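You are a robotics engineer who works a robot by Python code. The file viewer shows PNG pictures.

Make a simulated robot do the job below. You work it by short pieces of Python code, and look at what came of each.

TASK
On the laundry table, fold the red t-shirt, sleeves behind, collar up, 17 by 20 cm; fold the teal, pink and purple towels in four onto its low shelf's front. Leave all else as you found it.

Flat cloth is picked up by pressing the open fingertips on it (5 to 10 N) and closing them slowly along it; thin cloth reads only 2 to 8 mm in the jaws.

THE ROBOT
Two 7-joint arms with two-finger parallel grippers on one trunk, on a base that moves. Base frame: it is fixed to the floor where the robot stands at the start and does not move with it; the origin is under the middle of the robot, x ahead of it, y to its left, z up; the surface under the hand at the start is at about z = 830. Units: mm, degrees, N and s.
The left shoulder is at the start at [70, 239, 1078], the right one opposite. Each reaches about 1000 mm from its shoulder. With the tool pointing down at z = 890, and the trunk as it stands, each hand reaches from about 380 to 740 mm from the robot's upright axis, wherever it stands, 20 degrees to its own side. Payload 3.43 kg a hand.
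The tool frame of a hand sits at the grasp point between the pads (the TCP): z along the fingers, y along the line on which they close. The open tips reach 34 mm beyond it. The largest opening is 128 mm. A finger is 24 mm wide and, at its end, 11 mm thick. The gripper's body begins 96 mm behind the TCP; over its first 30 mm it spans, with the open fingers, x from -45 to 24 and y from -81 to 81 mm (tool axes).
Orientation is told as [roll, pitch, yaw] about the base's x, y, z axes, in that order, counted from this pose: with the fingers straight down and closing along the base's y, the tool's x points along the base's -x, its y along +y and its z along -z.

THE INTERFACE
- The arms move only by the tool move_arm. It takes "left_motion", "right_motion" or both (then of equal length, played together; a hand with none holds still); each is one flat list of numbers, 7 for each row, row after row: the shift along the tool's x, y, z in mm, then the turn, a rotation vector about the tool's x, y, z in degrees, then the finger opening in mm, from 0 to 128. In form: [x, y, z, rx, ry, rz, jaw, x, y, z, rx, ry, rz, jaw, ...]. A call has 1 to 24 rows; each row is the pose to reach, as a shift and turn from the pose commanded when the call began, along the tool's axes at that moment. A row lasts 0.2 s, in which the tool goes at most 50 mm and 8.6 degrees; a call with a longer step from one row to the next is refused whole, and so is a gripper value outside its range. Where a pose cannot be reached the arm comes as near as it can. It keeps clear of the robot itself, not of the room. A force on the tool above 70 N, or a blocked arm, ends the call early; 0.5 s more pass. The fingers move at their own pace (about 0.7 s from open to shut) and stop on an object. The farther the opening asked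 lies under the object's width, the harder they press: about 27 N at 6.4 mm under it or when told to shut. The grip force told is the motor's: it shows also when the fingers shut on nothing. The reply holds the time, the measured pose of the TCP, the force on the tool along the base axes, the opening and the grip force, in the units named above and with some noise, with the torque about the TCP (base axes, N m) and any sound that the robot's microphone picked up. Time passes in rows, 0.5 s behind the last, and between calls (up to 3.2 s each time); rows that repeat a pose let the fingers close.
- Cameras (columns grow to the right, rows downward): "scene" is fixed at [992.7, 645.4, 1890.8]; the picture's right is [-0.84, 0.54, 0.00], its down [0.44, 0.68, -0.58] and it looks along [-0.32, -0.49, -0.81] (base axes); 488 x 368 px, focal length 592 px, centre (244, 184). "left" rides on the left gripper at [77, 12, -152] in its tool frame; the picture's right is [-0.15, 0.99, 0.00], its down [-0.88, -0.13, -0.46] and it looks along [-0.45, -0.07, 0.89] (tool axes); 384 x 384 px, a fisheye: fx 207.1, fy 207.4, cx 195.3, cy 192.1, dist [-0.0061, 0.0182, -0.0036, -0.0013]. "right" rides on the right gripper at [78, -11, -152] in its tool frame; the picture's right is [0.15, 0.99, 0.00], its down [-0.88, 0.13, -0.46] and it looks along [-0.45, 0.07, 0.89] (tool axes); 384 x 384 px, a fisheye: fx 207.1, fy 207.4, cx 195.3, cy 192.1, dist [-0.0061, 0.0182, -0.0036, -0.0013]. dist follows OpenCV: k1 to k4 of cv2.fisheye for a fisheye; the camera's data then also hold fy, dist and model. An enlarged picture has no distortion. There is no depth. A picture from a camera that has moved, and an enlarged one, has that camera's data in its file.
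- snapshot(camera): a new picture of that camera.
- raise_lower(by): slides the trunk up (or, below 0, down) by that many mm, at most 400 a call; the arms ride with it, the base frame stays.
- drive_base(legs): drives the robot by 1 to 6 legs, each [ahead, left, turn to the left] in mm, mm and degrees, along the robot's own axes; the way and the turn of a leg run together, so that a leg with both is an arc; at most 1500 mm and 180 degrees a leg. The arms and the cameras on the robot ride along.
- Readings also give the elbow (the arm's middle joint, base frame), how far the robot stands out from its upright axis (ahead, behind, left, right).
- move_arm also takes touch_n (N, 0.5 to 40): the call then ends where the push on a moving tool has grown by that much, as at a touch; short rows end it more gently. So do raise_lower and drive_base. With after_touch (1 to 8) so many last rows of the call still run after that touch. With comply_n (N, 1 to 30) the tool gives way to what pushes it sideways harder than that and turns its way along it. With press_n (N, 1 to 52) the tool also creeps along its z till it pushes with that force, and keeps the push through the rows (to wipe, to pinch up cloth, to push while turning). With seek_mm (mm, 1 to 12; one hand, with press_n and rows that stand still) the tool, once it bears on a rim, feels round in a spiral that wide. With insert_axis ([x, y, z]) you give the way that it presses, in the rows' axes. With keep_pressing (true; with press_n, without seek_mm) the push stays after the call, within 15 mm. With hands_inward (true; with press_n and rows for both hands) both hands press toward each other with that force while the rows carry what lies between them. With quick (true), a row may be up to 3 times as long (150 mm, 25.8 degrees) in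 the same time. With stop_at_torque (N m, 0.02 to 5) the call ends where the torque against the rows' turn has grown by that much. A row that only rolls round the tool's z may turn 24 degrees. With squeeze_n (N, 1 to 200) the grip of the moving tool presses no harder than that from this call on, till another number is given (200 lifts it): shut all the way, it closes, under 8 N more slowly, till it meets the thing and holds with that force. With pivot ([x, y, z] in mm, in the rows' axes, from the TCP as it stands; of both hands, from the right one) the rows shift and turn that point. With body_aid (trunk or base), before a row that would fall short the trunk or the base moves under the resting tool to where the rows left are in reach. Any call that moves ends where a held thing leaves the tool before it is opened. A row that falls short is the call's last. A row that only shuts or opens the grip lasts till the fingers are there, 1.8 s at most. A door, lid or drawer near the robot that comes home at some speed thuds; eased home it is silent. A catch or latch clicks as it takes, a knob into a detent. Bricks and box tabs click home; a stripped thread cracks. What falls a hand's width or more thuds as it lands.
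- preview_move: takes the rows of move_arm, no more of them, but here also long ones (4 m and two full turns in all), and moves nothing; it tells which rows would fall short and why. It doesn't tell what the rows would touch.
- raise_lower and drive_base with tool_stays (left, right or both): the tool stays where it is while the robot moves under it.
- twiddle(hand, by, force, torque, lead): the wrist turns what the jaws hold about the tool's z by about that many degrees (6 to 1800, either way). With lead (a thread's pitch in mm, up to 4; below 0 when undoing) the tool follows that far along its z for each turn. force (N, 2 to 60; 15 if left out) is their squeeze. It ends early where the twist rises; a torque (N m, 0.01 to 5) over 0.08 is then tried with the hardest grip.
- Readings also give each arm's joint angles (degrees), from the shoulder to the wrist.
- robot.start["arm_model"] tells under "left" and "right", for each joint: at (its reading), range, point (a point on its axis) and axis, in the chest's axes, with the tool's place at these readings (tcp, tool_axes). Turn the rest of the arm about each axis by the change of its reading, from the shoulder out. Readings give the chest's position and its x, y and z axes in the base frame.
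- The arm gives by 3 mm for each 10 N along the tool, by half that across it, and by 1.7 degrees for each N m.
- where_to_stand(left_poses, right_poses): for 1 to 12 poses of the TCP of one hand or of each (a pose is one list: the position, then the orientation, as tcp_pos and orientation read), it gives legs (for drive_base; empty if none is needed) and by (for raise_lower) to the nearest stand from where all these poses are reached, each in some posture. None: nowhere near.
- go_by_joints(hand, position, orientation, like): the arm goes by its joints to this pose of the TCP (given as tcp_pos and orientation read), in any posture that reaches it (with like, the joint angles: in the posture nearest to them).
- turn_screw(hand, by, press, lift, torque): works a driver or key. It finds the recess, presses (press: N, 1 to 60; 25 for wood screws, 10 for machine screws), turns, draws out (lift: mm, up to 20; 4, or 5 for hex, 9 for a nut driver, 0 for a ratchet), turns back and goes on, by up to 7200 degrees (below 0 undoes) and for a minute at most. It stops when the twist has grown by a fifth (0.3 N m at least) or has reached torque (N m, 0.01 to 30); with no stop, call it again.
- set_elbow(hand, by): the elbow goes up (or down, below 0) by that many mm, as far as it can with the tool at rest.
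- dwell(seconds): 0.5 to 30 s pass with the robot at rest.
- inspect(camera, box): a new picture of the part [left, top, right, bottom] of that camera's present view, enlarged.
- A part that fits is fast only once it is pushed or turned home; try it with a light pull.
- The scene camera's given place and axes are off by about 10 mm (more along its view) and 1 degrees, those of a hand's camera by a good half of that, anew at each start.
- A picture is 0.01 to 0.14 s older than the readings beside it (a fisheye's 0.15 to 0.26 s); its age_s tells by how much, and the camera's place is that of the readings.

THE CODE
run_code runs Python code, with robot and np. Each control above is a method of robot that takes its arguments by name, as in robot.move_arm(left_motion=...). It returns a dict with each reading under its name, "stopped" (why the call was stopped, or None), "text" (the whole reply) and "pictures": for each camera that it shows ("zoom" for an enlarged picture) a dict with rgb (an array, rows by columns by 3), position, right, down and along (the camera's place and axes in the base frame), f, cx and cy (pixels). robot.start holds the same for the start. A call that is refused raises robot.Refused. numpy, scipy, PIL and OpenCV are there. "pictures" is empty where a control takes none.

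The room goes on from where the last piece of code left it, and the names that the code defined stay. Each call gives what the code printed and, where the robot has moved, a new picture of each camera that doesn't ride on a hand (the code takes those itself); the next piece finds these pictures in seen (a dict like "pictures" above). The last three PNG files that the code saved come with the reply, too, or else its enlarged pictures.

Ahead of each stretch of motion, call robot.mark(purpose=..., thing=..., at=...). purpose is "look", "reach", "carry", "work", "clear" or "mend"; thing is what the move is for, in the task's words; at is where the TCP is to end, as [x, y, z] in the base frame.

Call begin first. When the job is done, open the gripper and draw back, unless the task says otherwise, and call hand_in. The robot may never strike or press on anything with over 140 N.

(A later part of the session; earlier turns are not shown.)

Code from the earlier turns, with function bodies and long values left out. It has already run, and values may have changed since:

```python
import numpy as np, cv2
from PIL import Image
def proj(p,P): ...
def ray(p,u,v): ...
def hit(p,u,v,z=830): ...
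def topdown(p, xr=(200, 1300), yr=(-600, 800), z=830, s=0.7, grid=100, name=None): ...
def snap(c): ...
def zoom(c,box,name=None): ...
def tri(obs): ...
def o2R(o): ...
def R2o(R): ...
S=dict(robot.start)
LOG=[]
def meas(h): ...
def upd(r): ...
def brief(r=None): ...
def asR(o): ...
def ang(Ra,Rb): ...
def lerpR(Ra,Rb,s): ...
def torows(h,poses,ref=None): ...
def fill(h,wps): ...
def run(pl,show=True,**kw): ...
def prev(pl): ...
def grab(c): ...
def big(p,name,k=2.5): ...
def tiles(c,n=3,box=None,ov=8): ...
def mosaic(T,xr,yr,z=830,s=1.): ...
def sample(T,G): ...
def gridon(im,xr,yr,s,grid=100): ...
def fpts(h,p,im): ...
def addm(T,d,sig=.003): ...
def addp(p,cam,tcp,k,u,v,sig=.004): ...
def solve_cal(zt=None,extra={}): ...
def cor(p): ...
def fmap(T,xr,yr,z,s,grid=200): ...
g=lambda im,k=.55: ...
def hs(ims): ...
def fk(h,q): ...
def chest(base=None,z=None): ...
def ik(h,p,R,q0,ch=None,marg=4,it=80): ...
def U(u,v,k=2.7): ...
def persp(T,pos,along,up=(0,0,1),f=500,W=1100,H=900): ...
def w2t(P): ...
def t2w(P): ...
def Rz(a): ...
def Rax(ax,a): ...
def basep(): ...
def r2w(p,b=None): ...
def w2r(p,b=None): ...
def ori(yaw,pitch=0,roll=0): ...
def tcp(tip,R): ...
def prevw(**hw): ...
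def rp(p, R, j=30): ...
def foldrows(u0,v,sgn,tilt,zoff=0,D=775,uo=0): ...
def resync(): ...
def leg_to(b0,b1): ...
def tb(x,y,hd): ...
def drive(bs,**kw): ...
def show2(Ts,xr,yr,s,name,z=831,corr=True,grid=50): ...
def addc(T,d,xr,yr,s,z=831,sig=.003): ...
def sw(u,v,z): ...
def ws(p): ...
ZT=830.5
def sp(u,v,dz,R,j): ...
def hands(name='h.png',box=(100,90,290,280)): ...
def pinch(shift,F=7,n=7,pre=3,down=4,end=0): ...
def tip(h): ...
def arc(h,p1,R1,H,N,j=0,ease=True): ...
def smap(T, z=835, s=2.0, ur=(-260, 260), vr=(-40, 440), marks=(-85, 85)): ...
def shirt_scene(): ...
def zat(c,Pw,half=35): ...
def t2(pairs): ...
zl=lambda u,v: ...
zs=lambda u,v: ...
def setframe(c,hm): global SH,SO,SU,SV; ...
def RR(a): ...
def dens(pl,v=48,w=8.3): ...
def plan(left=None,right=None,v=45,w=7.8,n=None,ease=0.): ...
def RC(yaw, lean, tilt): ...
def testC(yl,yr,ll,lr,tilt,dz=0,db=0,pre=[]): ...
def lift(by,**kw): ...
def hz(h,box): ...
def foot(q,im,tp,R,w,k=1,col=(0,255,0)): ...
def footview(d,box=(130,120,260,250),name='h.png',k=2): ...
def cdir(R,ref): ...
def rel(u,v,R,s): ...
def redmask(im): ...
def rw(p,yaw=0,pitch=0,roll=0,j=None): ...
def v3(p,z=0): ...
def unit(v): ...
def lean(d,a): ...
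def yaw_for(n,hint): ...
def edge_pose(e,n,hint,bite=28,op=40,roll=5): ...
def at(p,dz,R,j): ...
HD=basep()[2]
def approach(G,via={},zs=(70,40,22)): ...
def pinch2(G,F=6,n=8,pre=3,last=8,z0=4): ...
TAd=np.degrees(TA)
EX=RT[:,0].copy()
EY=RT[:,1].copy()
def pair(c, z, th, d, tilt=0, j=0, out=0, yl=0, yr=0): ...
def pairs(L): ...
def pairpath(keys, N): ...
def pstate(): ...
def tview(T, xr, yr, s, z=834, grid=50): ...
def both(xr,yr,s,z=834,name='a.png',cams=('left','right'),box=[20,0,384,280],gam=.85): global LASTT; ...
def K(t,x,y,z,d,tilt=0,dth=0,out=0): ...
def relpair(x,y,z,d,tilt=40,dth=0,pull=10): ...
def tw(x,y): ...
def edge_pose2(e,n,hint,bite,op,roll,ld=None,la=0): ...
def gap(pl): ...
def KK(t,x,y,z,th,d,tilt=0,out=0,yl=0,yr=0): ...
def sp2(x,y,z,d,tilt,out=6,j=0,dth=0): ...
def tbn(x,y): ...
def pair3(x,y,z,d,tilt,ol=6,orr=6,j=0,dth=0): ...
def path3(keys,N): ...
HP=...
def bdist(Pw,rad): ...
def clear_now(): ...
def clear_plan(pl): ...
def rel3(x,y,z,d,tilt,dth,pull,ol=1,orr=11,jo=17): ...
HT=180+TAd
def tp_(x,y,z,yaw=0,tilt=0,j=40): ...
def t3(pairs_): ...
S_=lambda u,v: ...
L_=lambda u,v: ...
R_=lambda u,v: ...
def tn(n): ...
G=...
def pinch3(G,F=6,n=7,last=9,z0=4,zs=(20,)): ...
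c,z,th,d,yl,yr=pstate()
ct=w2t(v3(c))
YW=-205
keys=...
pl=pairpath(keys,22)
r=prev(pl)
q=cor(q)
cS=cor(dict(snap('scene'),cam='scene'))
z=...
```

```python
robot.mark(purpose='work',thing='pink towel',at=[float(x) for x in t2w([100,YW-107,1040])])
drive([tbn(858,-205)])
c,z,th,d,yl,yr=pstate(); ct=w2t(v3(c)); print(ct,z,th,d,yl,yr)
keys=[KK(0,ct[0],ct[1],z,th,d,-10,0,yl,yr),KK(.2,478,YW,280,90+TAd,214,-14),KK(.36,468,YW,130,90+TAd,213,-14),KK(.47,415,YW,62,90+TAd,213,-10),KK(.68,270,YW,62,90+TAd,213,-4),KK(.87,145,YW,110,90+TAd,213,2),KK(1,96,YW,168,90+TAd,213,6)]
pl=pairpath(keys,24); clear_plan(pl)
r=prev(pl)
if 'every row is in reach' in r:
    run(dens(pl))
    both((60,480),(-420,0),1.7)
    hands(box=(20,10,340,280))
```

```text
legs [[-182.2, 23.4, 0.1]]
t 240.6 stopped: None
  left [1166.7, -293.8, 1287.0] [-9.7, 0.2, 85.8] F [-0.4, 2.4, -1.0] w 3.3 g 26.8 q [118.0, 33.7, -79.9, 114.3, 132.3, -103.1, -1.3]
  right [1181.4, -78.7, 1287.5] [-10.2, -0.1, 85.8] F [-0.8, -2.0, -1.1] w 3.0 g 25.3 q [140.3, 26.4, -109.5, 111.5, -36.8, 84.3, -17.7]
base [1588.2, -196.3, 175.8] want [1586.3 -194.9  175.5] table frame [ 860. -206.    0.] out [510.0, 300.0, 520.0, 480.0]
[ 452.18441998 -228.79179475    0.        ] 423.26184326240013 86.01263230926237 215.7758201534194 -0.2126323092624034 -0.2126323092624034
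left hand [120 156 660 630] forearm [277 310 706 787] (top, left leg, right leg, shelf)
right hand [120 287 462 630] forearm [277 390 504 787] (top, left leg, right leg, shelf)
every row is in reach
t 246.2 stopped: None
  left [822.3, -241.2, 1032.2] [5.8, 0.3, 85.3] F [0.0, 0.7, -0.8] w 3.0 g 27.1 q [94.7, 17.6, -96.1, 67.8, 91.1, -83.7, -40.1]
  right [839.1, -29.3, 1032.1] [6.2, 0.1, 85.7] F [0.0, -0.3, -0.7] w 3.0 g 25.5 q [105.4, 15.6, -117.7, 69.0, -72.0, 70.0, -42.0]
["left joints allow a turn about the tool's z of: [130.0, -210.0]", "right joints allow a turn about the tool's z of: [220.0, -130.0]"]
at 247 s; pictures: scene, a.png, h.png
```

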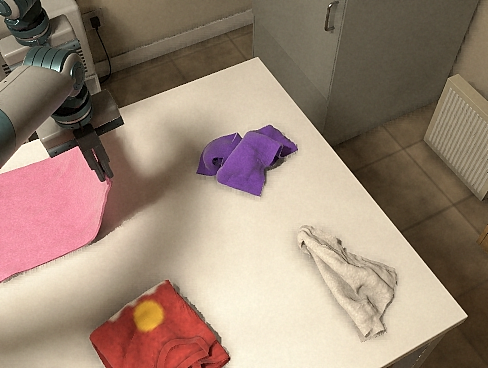

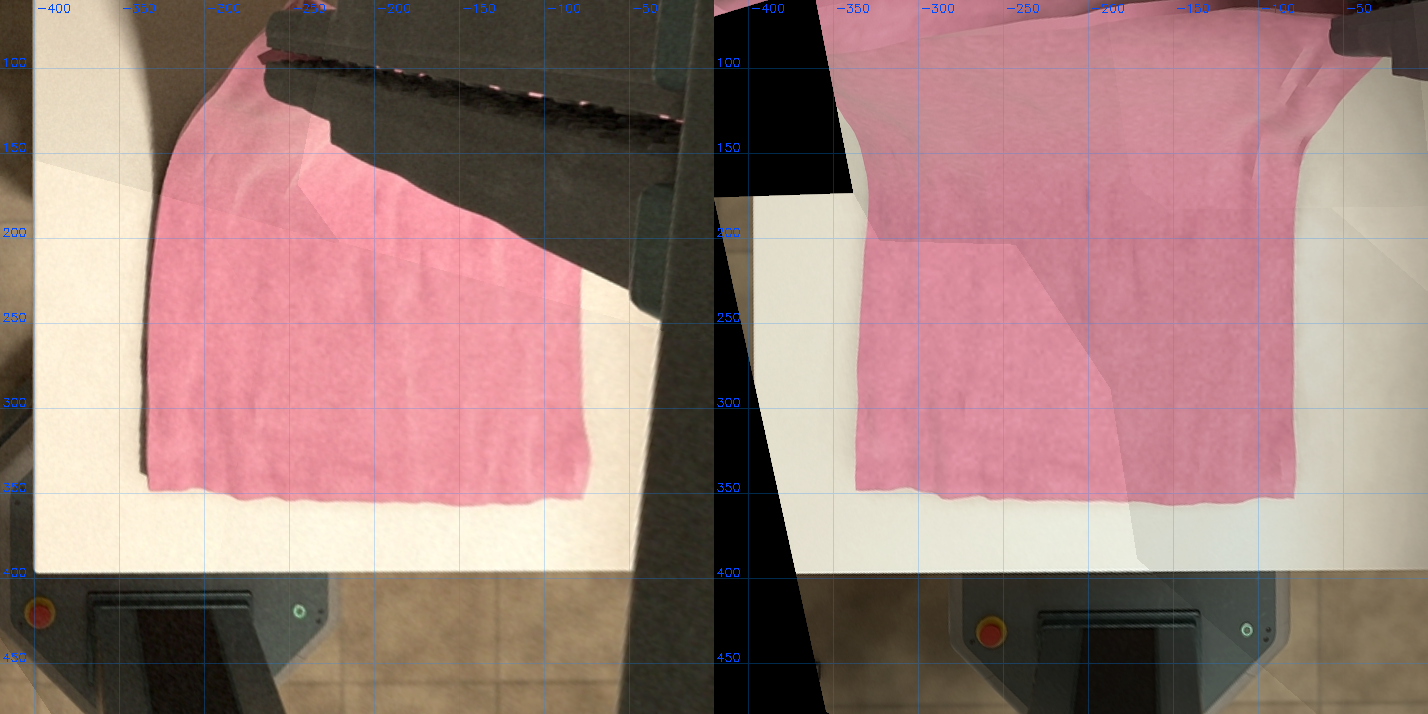

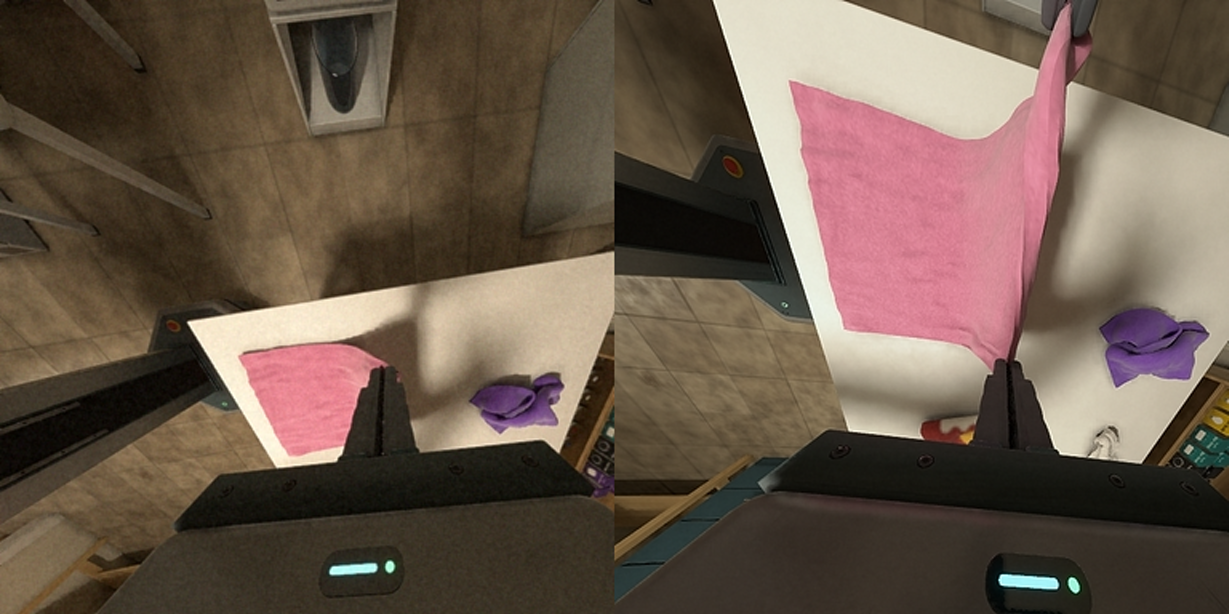

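```python
print(pstate())
both((60,480),(-420,0),1.7)
p=snap('scene')
from PIL import Image
Image.fromarray(p['rgb']).resize((976,736),Image.LANCZOS).save('s.png')
```

```text
(array([ 826.69844494, -134.9675945 ]), np.float64(168.0), np.float64(85.48742615014652), np.float64(212.99999999999994), np.float64(-5.684341886080802e-14), np.float64(-5.684341886080802e-14))
at 247 s; pictures: a.png, s.png
```

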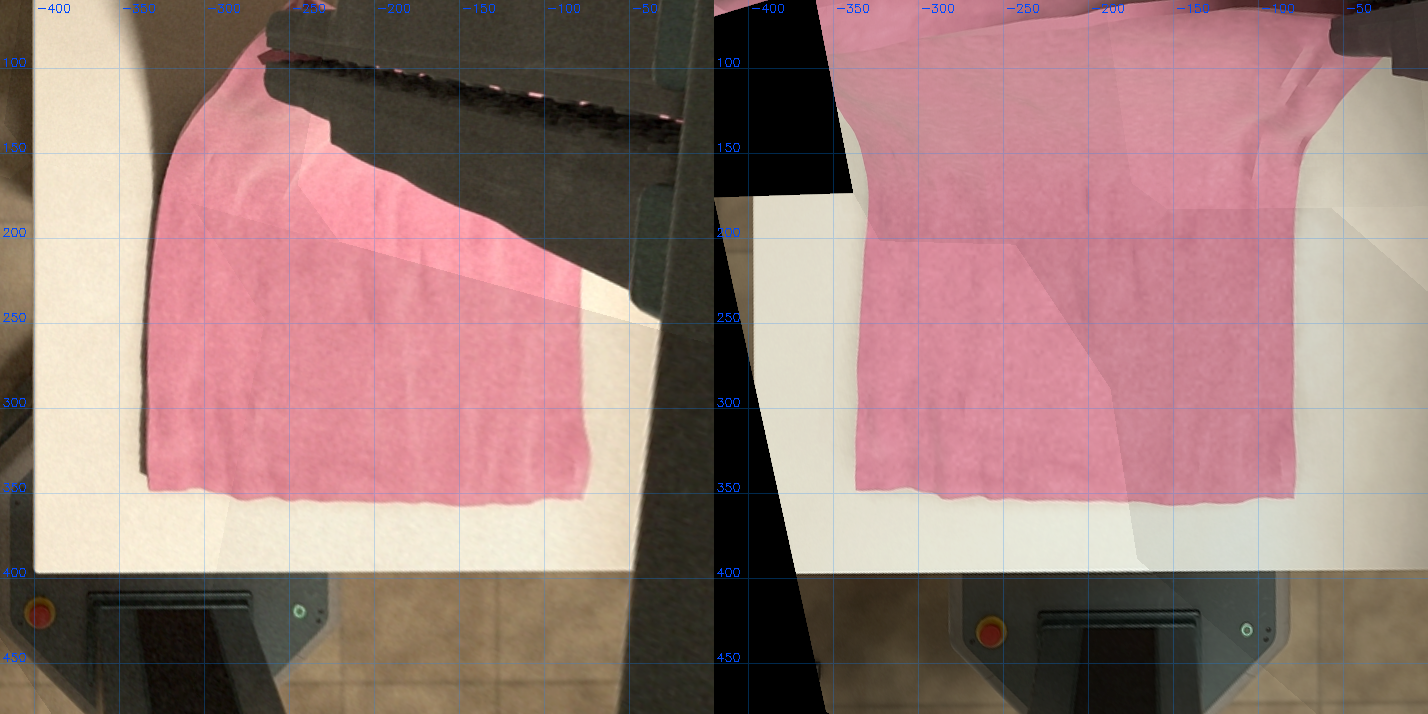

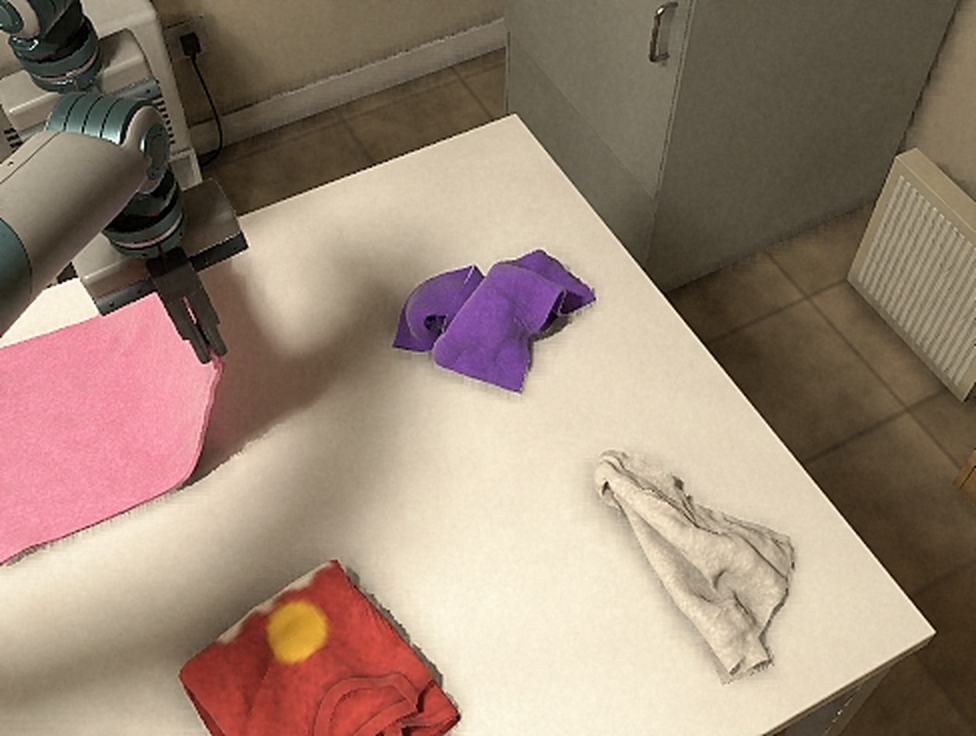

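```python
pl=pairpath([K(0,96,-205,168,213,6),K(.25,162,-205.5,163,213,10),K(.52,236,-206,124,213.5,21),K(.8,301,-206.5,63,214,34),K(1,326,-207,23,214,40)],14)
r=prev(pl); print(gap(pl))
if 'every row is in reach' in r['text']:
    robot.mark(purpose='work',thing='pink towel',at=pl['left'][-1][0].round().tolist())
    run(dens(pl))
    both((60,480),(-420,0),1.7)
```

```text
every row is in reach
[60, 60, 60, 60, 60, 60, 60, 60, 61, 61, 61, 61, 61, 61]
t 250.4 stopped: None
  left [1069.9, -263.2, 879.5] [39.9, 0.0, 85.7] F [-1.8, 1.3, 1.5] w 3.0 g 26.9 q [78.2, 28.2, -115.2, 134.3, 23.6, -93.2, 25.6]
  right [1086.3, -50.7, 879.8] [39.9, 0.1, 85.5] F [-1.4, 0.0, 0.6] w 3.0 g 25.4 q [90.3, 21.4, -129.9, 134.4, -153.8, 86.4, 40.1]
["left joints allow a turn about the tool's z of: [230.0, -250.0]", "right joints allow a turn about the tool's z of: [170.0, -230.0]"]
at 250 s; pictures: scene, a.png
```

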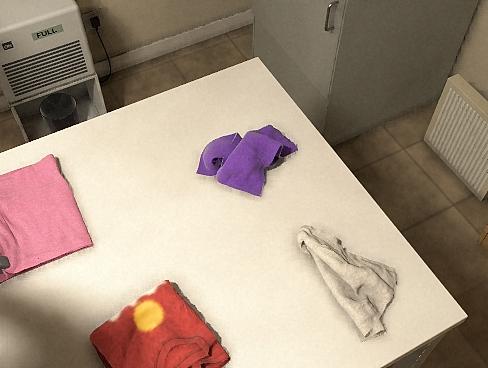

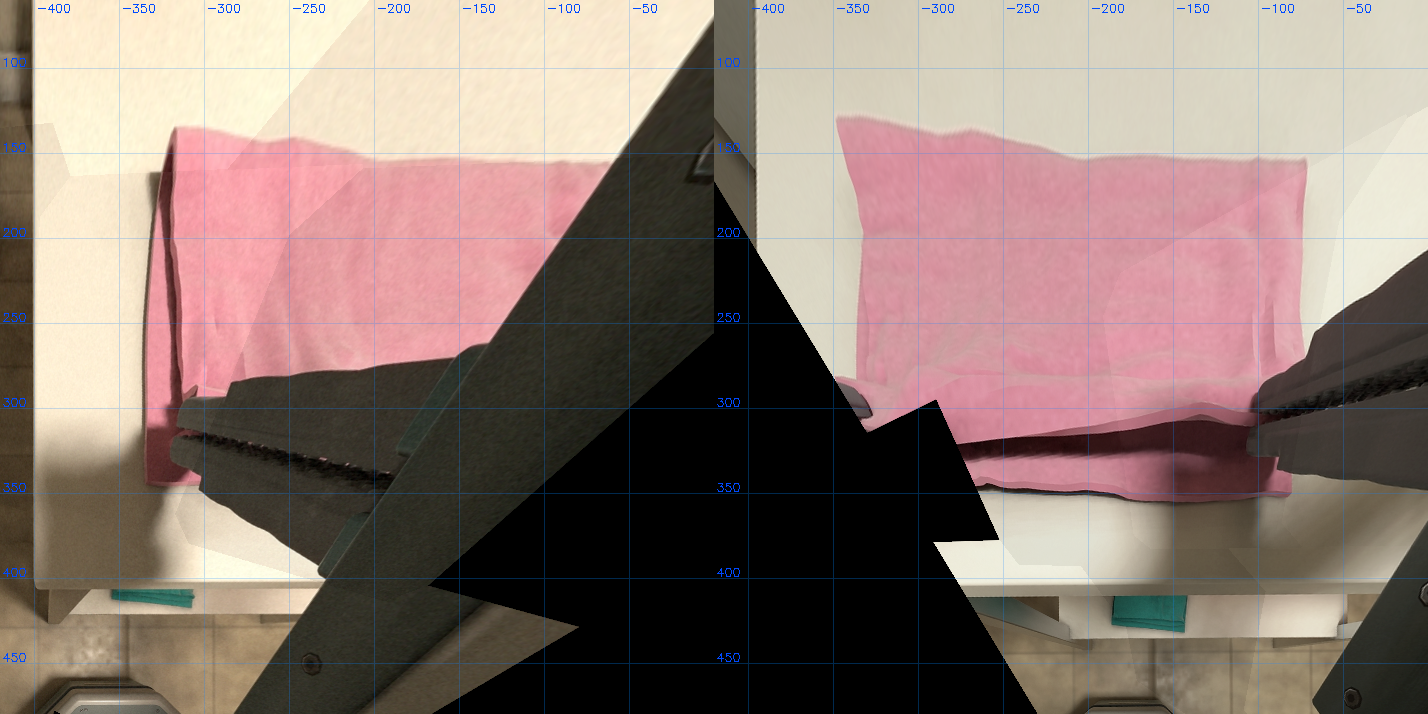

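```python
pl=relpair(326,-207,23,214,pull=8)
r=prev(pl); print(gap(pl))
if 'every row is in reach' in r['text']:
    robot.mark(purpose='clear',thing='pink towel',at=pl['left'][-1][0].round().tolist())
    run(dens(pl))
    both((100,420),(-400,-20),1.9)
```

```text
every row is in reach
[61, 61, 61, 61, 61, 61, 61, 61, 61, 61, 61]
t 253.9 stopped: None
  left [1032.7, -260.8, 1041.3] [2.0, -0.1, 85.5] F [-0.5, 0.7, -0.4] w 38.5 g 0.0 q [96.8, 31.2, -94.5, 112.8, 92.8, -86.5, -8.8]
  right [1048.7, -47.4, 1041.9] [1.9, -0.1, 85.6] F [0.1, -0.1, -0.3] w 37.7 g 0.0 q [111.5, 28.1, -113.9, 112.7, -79.2, 70.6, -10.8]
["left joints allow a turn about the tool's z of: [160.0, -180.0]", "right joints allow a turn about the tool's z of: [200.0, -160.0]"]
at 254 s; pictures: scene, a.png
```

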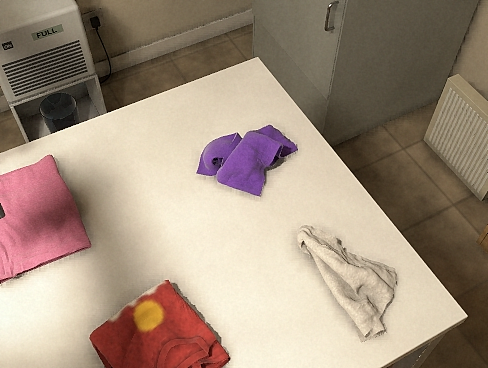

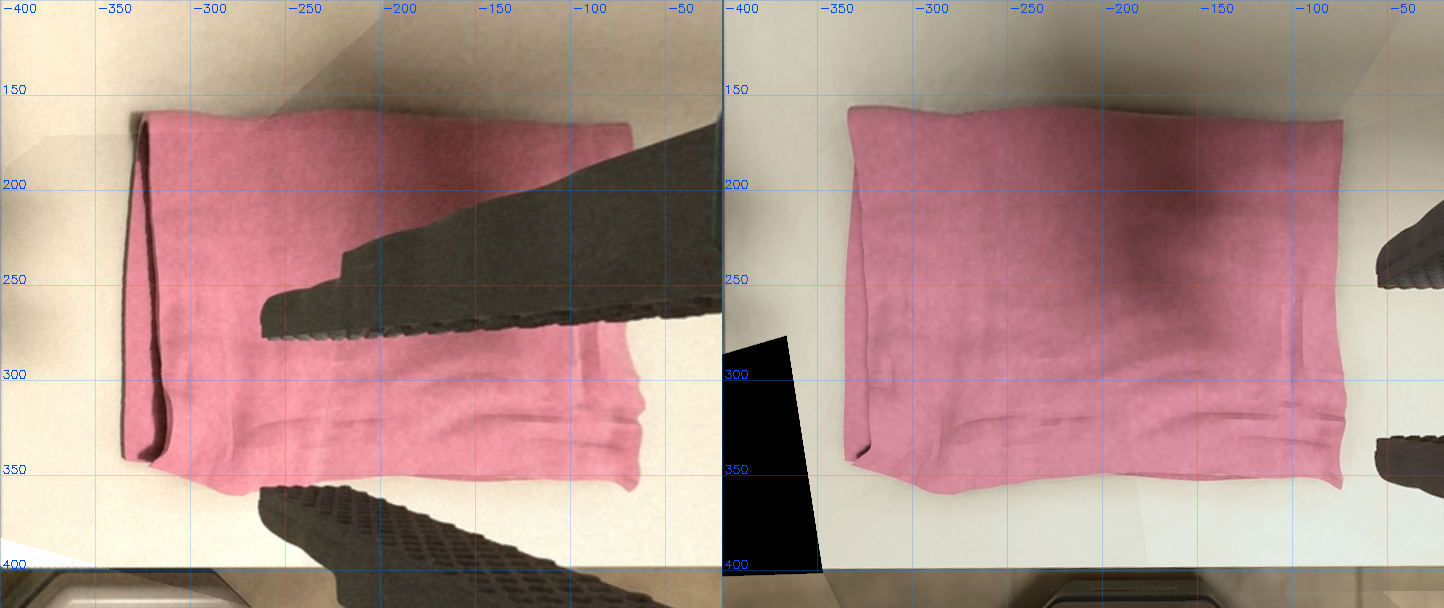

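```python
both((140,380),(-370,-250),4.0)
G={'left':edge_pose2(tw(327,-335),EY[:2],HD,37,47,6,EX,4),'right':edge_pose2(tw(178,-331),EY[:2],HD,32,42,6,-EX,4)}
pR,RR,jR,_=G['right']
pl=approach(G,via={'right':[(tcp(t2w([195,-200,ZT+150]),ori(HT-50)),ori(HT-50),40)]},zs=(70,40,22))
r=prev(pl); print(gap(pl), len(pl['left']))
for h in pl: print(h,[ (w2t(p+34*R[:,2])-[0,0,ZT]).round().tolist() for p,R,j in pl[h]])
```

```text
every row is in reach
[47, 38, 34, 32, 29, 24, 22, 21, 21, 21, 23, 25, 25, 25] 14
left [[312.0, -315.0, 169.0], [313.0, -315.0, 160.0], [315.0, -316.0, 151.0], [316.0, -316.0, 142.0], [318.0, -317.0, 133.0], [319.0, -318.0, 124.0], [321.0, -318.0, 115.0], [322.0, -319.0, 106.0], [323.0, -319.0, 97.0], [325.0, -320.0, 88.0], [326.0, -321.0, 79.0], [327.0, -322.0, 70.0], [327.0, -322.0, 40.0], [327.0, -322.0, 22.0]]
right [[280.0, -119.0, 175.0], [253.0, -138.0, 171.0], [228.0, -157.0, 165.0], [209.0, -176.0, 159.0], [197.0, -195.0, 152.0], [191.0, -213.0, 145.0], [187.0, -230.0, 135.0], [183.0, -248.0, 125.0], [180.0, -266.0, 113.0], [178.0, -284.0, 99.0], [177.0, -302.0, 85.0], [178.0, -320.0, 70.0], [178.0, -320.0, 40.0], [178.0, -320.0, 22.0]]
at 254 s; pictures: scene, a.png
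```

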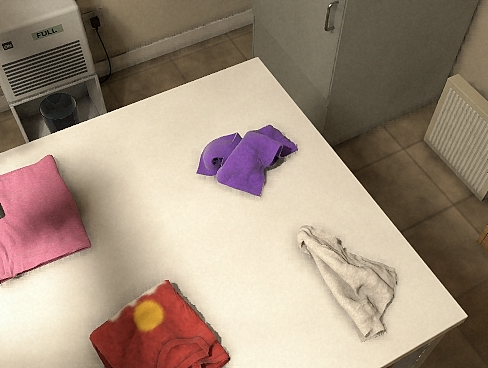

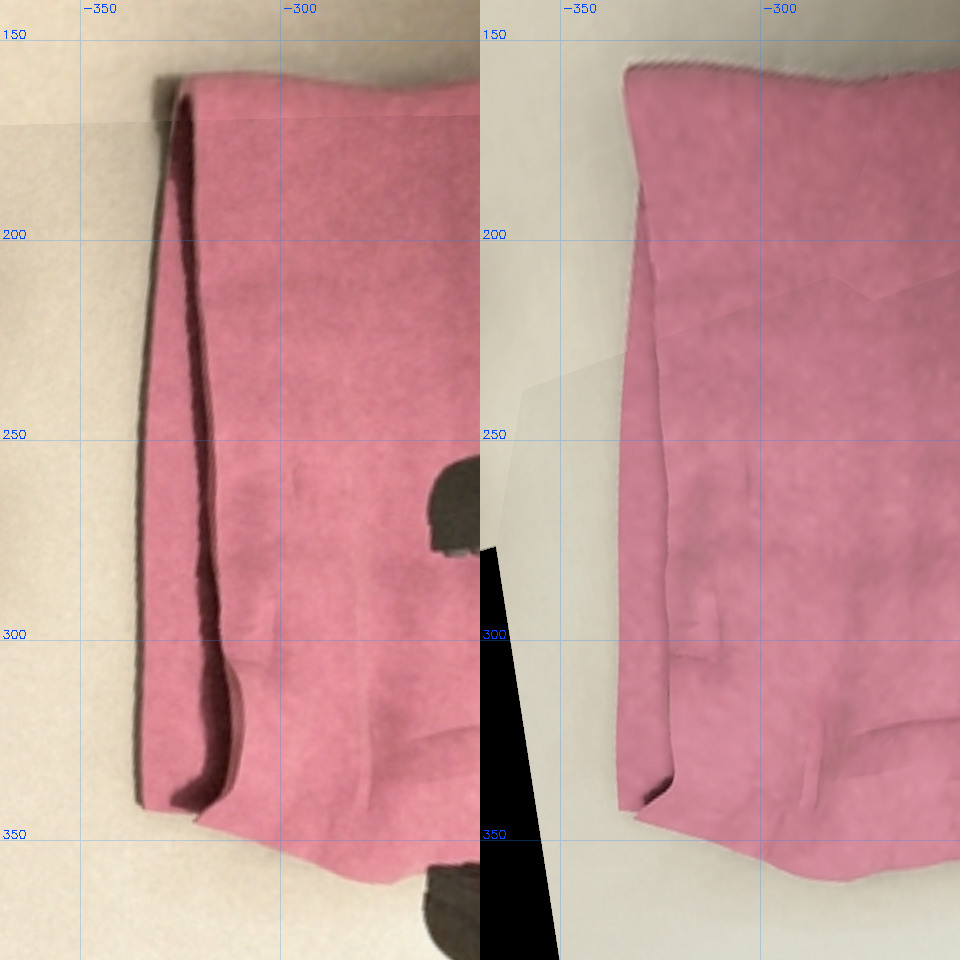

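```python
both((140,380),(-150,-30),4.0)
```

```text
at 254 s; pictures: a.png
```

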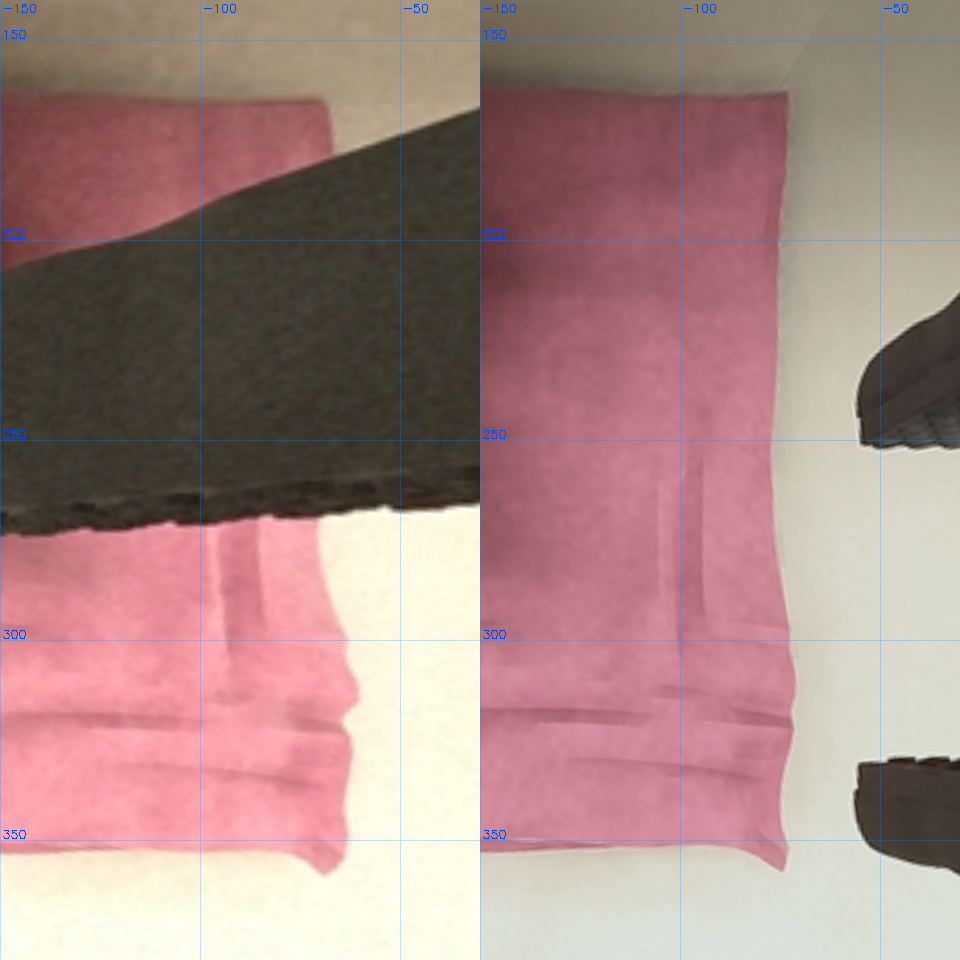

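```python
G={'left':edge_pose2(tw(182,-73),-EY[:2],HD-180,31,42,6,-EX,4),'right':edge_pose2(tw(334,-71),-EY[:2],HD-180,36,46,6,EX,4)}
for h in G: print(h,R2o(G[h][1]))
Rv=ori(HT-130)
pl=approach(G,via={'left':[(tcp(t2w([197,-215,ZT+150]),Rv),Rv,40)]},zs=(70,42,26))
r=prev(pl); print(gap(pl), len(pl['left']))
for h in pl: print(h,[ (w2t(p+34*R[:,2])-[0,0,ZT]).round().tolist() for p,R,j in pl[h]])
```

```text
left [-6.         -4.         -4.51257385]
right [-6.          4.         -4.51257385]
every row is in reach
[49, 42, 39, 38, 34, 27, 22, 18, 17, 18, 22, 28, 28, 28] 14
left [[280.0, -296.0, 175.0], [252.0, -278.0, 171.0], [228.0, -259.0, 165.0], [209.0, -240.0, 159.0], [198.0, -221.0, 152.0], [195.0, -201.0, 145.0], [192.0, -181.0, 135.0], [190.0, -162.0, 125.0], [187.0, -142.0, 113.0], [185.0, -122.0, 99.0], [184.0, -103.0, 85.0], [182.0, -83.0, 70.0], [182.0, -83.0, 42.0], [182.0, -83.0, 26.0]]
right [[312.0, -99.0, 169.0], [314.0, -97.0, 160.0], [317.0, -96.0, 151.0], [319.0, -95.0, 142.0], [321.0, -94.0, 133.0], [323.0, -92.0, 124.0], [325.0, -91.0, 115.0], [327.0, -90.0, 106.0], [329.0, -88.0, 97.0], [330.0, -87.0, 88.0], [332.0, -85.0, 79.0], [334.0, -84.0, 70.0], [334.0, -84.0, 42.0], [334.0, -84.0, 26.0]]
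at 254 s; pictures: scene
```

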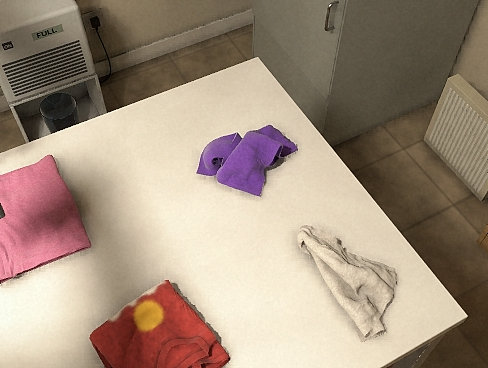

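```python
robot.mark(purpose='reach',thing='pink towel',at=pl['right'][-1][0].round().tolist())
run(dens(pl))
footview({h:(p+[0,0,4],R,j) for h,(p,R,j,d) in G.items()},box=(110,100,280,270))
```

```text
t 258.2 stopped: None
  left [920.5, -17.0, 890.0] [-5.9, -4.2, -4.6] F [-0.9, 0.8, -0.6] w 41.4 g 0.0 q [81.4, -14.7, -97.9, 39.0, 88.9, -87.0, -126.1]
  right [1075.8, -29.9, 889.8] [-6.1, 4.0, -4.3] F [-0.6, 0.0, 0.4] w 47.0 g 0.0 q [99.4, 31.3, -124.1, 117.9, -101.5, 54.3, 88.2]
["left joints allow a turn about the tool's z of: [40.0, -300.0]", "right joints allow a turn about the tool's z of: [90.0, -260.0]"]
at 258 s; pictures: scene, h.png
```

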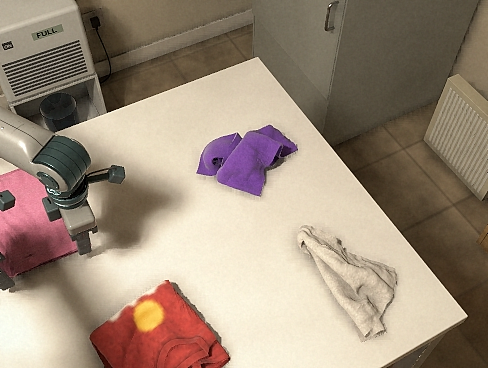

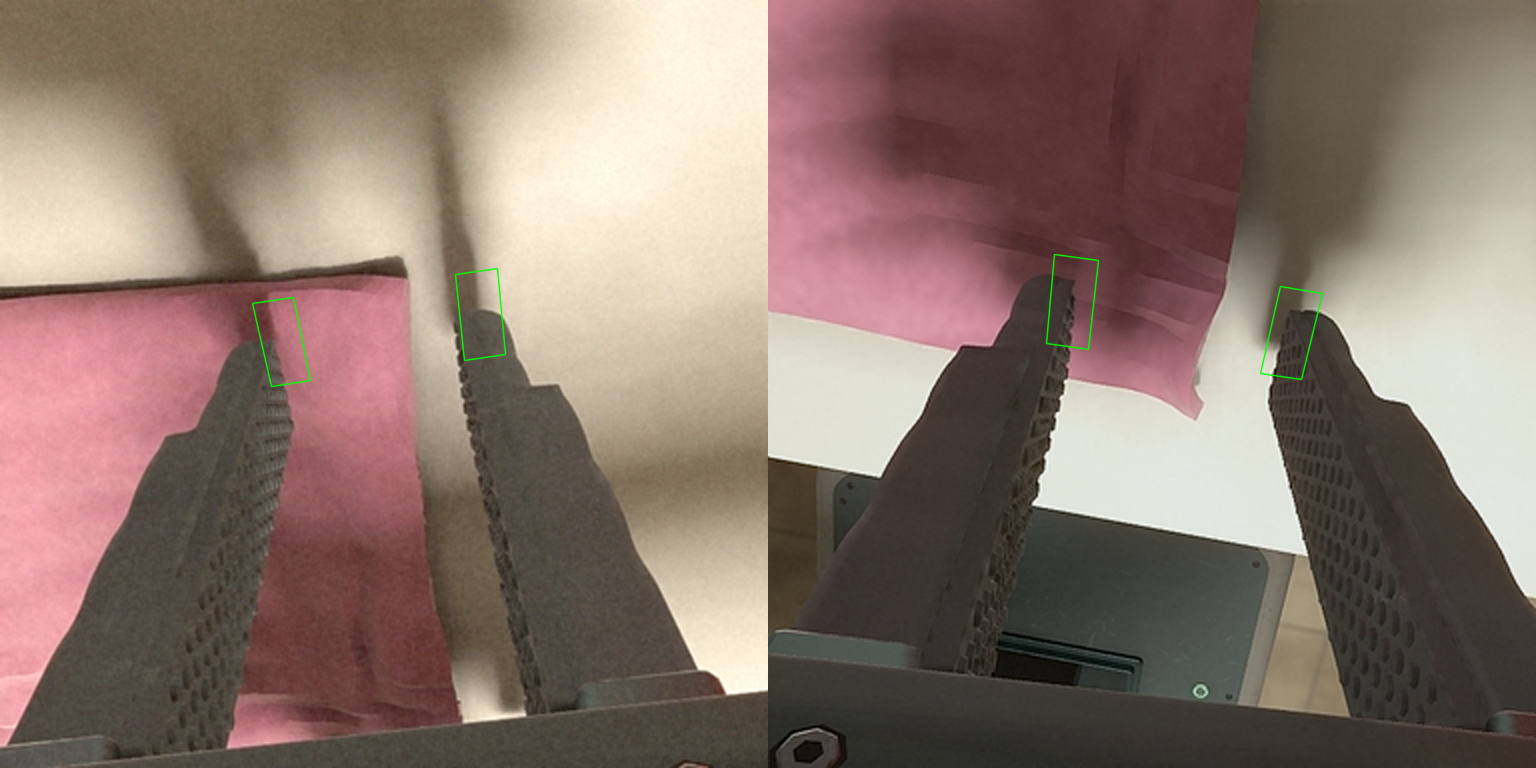

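```python
G={'left':edge_pose2(tw(182,-74.5),-EY[:2],HD-180,31,42,6,-EX,4),'right':edge_pose2(tw(334,-73),-EY[:2],HD-180,36,46,6,EX,4)}
robot.mark(purpose='reach',thing='pink towel',at=tcp(G['right'][0],G['right'][1]).round().tolist())
pinch3(G,F=6,n=8,last=12,z0=5,zs=(17,))
hands()
```

```text
t 261.7 stopped: None
  left [919.6, -34.4, 868.8] [-6.2, -4.3, -4.5] F [1.2, 1.7, 4.9] w 5.2 g 26.9 q [79.6, -12.4, -97.7, 41.2, 87.1, -86.1, -125.7]
  right [1073.6, -50.9, 870.0] [-6.2, 4.0, -4.7] F [-0.6, 2.2, 6.0] w 6.7 g 13.9 q [96.1, 28.4, -123.0, 115.6, -103.5, 54.5, 90.6]
["left joints allow a turn about the tool's z of: [40.0, -300.0]", "right joints allow a turn about the tool's z of: [90.0, -270.0]"]
at 262 s; pictures: scene, h.png
```

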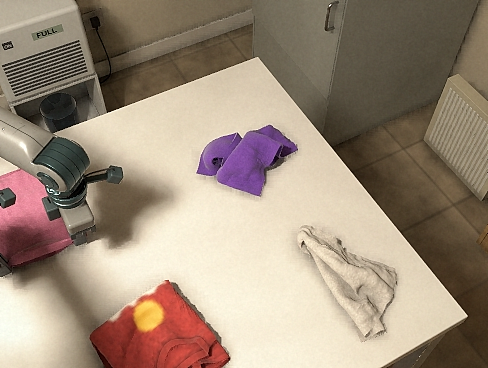

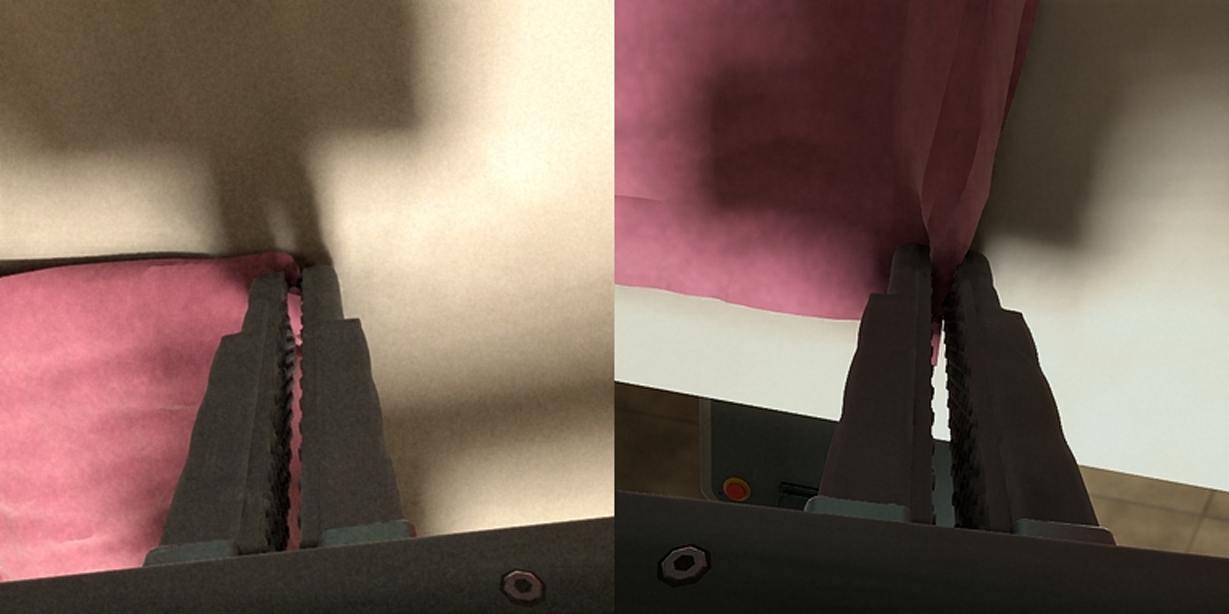

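```python
c,z,th,d,yl,yr=pstate(); ct=w2t([*c,0]); th=(th+180)%360-180; print(ct,z,th,d,yl,yr)
pl=pairpath([KK(0,ct[0],ct[1],z,th,d,-6,4,yl,yr),KK(.28,264,-140,110,th+2,d-.5,-3,5),KK(.58,310,-185,222,th+35,d-1,0,6),KK(1,440,-206,268,90+TAd,d-1,0,6)],16)
r=prev(pl); print(gap(pl))
if 'every row is in reach' in r['text'] and min(gap(pl))>12:
    robot.mark(purpose='carry',thing='pink towel',at=pl['right'][-1][0].round().tolist())
    run(dens(pl))
    hands(box=(40,40,344,344))
```

```text
[ 258.19418621 -103.26892237    0.        ] 5.187608992972628 -6.165179871624218 149.97816261836286 1.6651798716242183 1.4651798716242297
every row is in reach
[28, 29, 30, 32, 33, 35, 37, 38, 39, 39, 39, 39, 39, 39, 39, 39]
!! off/stop at chunk 0 of 22
t 267.6 stopped: None
  left [1164.6, -242.8, 1127.2] [0.1, -6.0, 85.3] F [-0.8, 0.2, -0.2] w 4.4 g 27.3 q [104.4, 32.2, -85.6, 131.1, 105.9, -85.1, 9.2]
  right [1176.9, -86.5, 1129.6] [0.1, 5.8, 85.5] F [-0.6, -0.1, -0.7] w 6.3 g 13.5 q [115.6, 31.7, -98.2, 130.9, -70.7, 74.6, 6.2]
["left joints allow a turn about the tool's z of: [180.0, -200.0]", "right joints allow a turn about the tool's z of: [200.0, -180.0]"]
at 268 s; pictures: scene, h.png
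```

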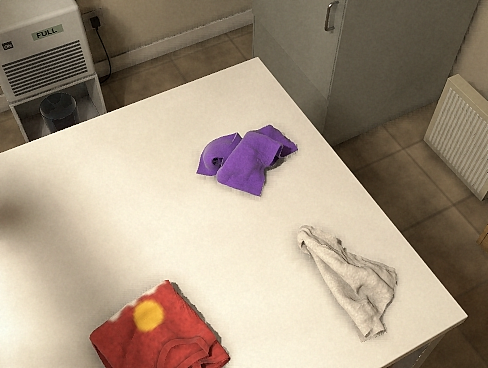

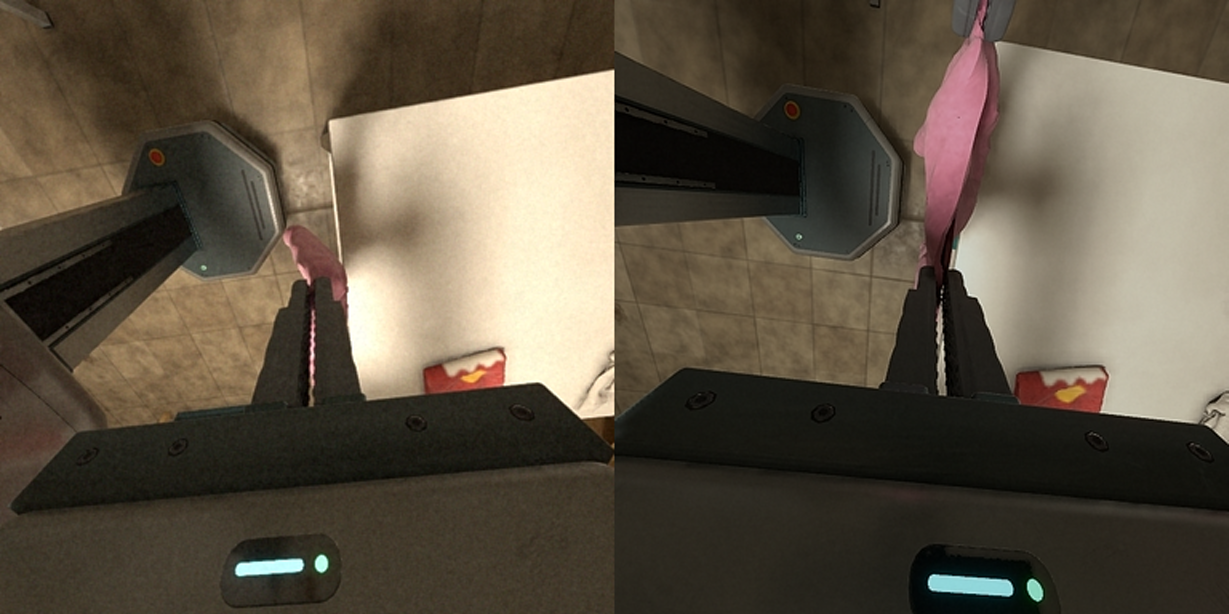

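```python
print(pstate()); print({k:S[k] for k in S if 'chest' in k or 'robot' in k or 'trunk' in k})
print(HP)
print(LOG[-1])
```

```text
(array([1170.12305286, -164.01231833]), np.float64(265.4431535293718), np.float64(85.97754090686854), np.float64(150.8532224865863), np.float64(-0.6775409068685292), np.float64(-0.4901147567220505))
{'trunk travel left (down, up)': [-732.0, 208.0], 'robot x, y, heading': [1588.2, -196.2, 175.8], 'chest position': [1582.5, -196.1, 1250.9], 'chest axes': [[-0.9971, 0.0761, -0.0039], [-0.0761, -0.9971, 0.0], [-0.0039, 0.0003, 1.0]]}
[[   0.    0.  -50.   25.]
 [ -10.  -55. -112.   36.]
 [ -10.  -20. -112.   36.]
 [ -10.   20. -112.   36.]
 [ -10.   55. -112.   36.]
 [ -10.  -50. -145.   38.]
 [ -10.    0. -145.   38.]
 [ -10.   50. -145.   38.]
 [  80.    0. -168.   27.]
 [   0.    0. -190.   48.]
 [   0.    0. -236.   62.]]
t: 267.6
left_tcp_pos: [1164.6, -242.8, 1127.2]
left_orientation: [0.1, -6.0, 85.3]
left_ft_force: [-0.8, 0.2, -0.2]
left_wrist_torque: [-0.03, -0.14, -0.11]
left_width: 4.4
left_gripper_force: 27.3
left_joint angles: [104.4, 32.2, -85.6, 131.1, 105.9, -85.1, 9.2]
left_elbow: [1118.0, -602.0, 1348.0]
right_tcp_pos: [1176.9, -86.5, 1129.6]
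right_orientation: [0.1, 5.8, 85.5]
right_ft_force: [-0.6, -0.1, -0.7]
right_wrist_torque: [0.01, -0.08, -0.05]
right_width: 6.3
right_gripper_force: 13.5
right_joint angles: [115.6, 31.7, -98.2, 130.9, -70.7, 74.6, 6.2]
right_elbow: [1206.0, 271.0, 1412.0]
left joints allow a turn about the tool's z of: [180.0, -200.0]
right joints allow a turn about the tool's z of: [200.0, -180.0]
trunk travel left (down, up): [-732.0, 208.0]
robot x, y, heading: [1588.2, -196.2, 175.8]
stands out: [520.0, 300.0, 510.0, 510.0]
chest position: [1582.5, -196.1, 1250.9]
chest axes: [[-0.9971, 0.0761, -0.0039], [-0.0761, -0.9971, 0.0], [-0.0039, 0.0003, 1.0]]
at 268 s; pictures: none, as the robot has not moved
```

```python
def vchest(xb,yb,zc):
    b=tbn(xb,yb); R=Rz(b[2]); return (np.array([b[0],b[1],zc])+R@np.array([5.5,0,0]),R)
def simclear(pl,ch,q0):
    out={}
    for h in pl:
        q=q0[h]; A=[];B=[];E=[]
        for p,R,j in pl[h]:
            q,e,el=ik(h,p,R,q,ch=ch,marg=1); E.append(e); A.append(bdist(p+HP[:,:3]@R.T,HP[:,3])); B.append(bdist(np.linspace(p-236*R[:,2],el,12),np.linspace(52,68,12)))
        print('  ',h,'hand',np.min(A,0),'forearm',np.min(B,0),'err',round(max(E),1),'q',q.round())
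q0={h:S[h+'_joint angles'] for h in('left','right')}
def laykeys(y0,y,d,ol,orr):
    return [(0,618,y0,296,d,0,6,6),(.22,530,(y0+y)/2,160,d,24,(6+ol)/2,(6+orr)/2),(.42,445,y,66,d,44,ol,orr),(.62,335,y,62,d,44,ol,orr),(.76,275,y,88,d,47,ol,orr),(.87,238,y,118,d,50,ol,orr),(1,196,y,136,d,53,ol,orr)]
for yb,y,ol,orr in[(189,189,1,11),(150,195,1,11),(140,200,6,6),(120,210,10,2),(120,225,12,0)]:
    ch=vchest(1035,yb,771); print('base',yb,'towel',y,ol,orr)
    pl=path3(laykeys(yb,y,151,ol,orr),22); simclear(pl,ch,q0); print('   gap',min(gap(pl)))
    pl2=path3([(0,196,y,136,151,53,ol,orr),(.4,262,y,90,151,48,ol,orr),(.7,320,y,40,151,43,ol,orr),(1,400,y,40,151,38,ol,orr)],12); pl2={h:pl[h]+pl2[h] for h in pl}; simclear(pl2,ch,q0)
```

```text
base 189 towel 189 1 11
   left hand [115 359 186  98] forearm [ 77 157 196 233] err 0.0 q [  88.   20. -112.   89.   29.  -60.    7.]
   right hand [118 554 -17  97] forearm [ 89 620 -16 228] err 0.9 q [  88.   25. -113.   91. -153.   47.    7.]
   gap 40
   left hand [115 359 186  77] forearm [ 77 157 196 212] err 0.3 q [  82.   25. -114.  115.   32.  -76.   18.]
   right hand [118 554 -17  76] forearm [ 89 620 -16 207] err 0.9 q [  82.   31. -115.  117. -153.   63.   16.]
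base 150 towel 195 1 11
   left hand [115 365 180  98] forearm [ 70 139 190 233] err 0.0 q [  88.   15. -113.   86.   31.  -61.    9.]
   right hand [118 551 -23  97] forearm [123 610 -15 228] err 3.4 q [  71.   33.  -85.   92. -153.   52.  -18.]
   gap 40
   left hand [115 365 180  77] forearm [ 70 139 190 212] err 0.3 q [  83.   18. -115.  112.   34.  -77.   20.]
   right hand [118 551 -23  76] forearm [123 610 -15 207] err 3.4 q [  62.   41.  -88.  119. -153.   69.   -7.]
base 140 towel 200 6 6
   left hand [116 353 199  98] forearm [ 75 134 209 232] err 0.0 q [  87.   16. -111.   86.   30.  -56.    8.]
   right hand [116 541  -5  98] forearm [ 79 600  -6 232] err 0.3 q [  92.   28. -118.   93. -153.   48.   10.]
   gap 41
   left hand [116 353 199  77] forearm [ 75 134 209 211] err 0.3 q [  81.   20. -113.  112.   31.  -73.   19.]
   right hand [116 541  -5  77] forearm [ 79 600  -6 211] err 0.3 q [  87.   34. -121.  119. -153.   63.   18.]
base 120 towel 210 10 2
   left hand [117 350 201  97] forearm [ 76 126 217 229] err 0.0 q [  87.   15. -110.   85.   29.  -53.    7.]
   right hand [115 524   3  98] forearm [ 73 583   1 233] err 0.3 q [  94.   29. -122.   93. -152.   50.   12.]
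   gap 38
   left hand [117 350 201  76] forearm [ 76 126 217 208] err 0.3 q [  80.   19. -112.  111.   30.  -69.   19.]
   right hand [115 524   3  77] forearm [ 73 583   1 212] err 0.3 q [  90.   34. -125.  119. -152.   65.   20.]
base 120 towel 225 12 0
   left hand [118 357 191  97] forearm [ 77 126 211 228] err 0.0 q [  86.   14. -110.   84.   29.  -51.    7.]
   right hand [115 525  -2  98] forearm [ 73 583  -2 233] err 0.3 q [  95.   29. -122.   93. -152.   52.   12.]
   gap 37
   left hand [118 357 191  76] forearm [ 77 126 211 206] err 0.3 q [  80.   18. -112.  110.   30.  -68.   19.]
   right hand [115 525  -2  77] forearm [ 73 583  -2 212] err 0.3 q [  90.   35. -126.  120. -152.   66.   20.]
at 268 s; pictures: none, as the robot has not moved
```

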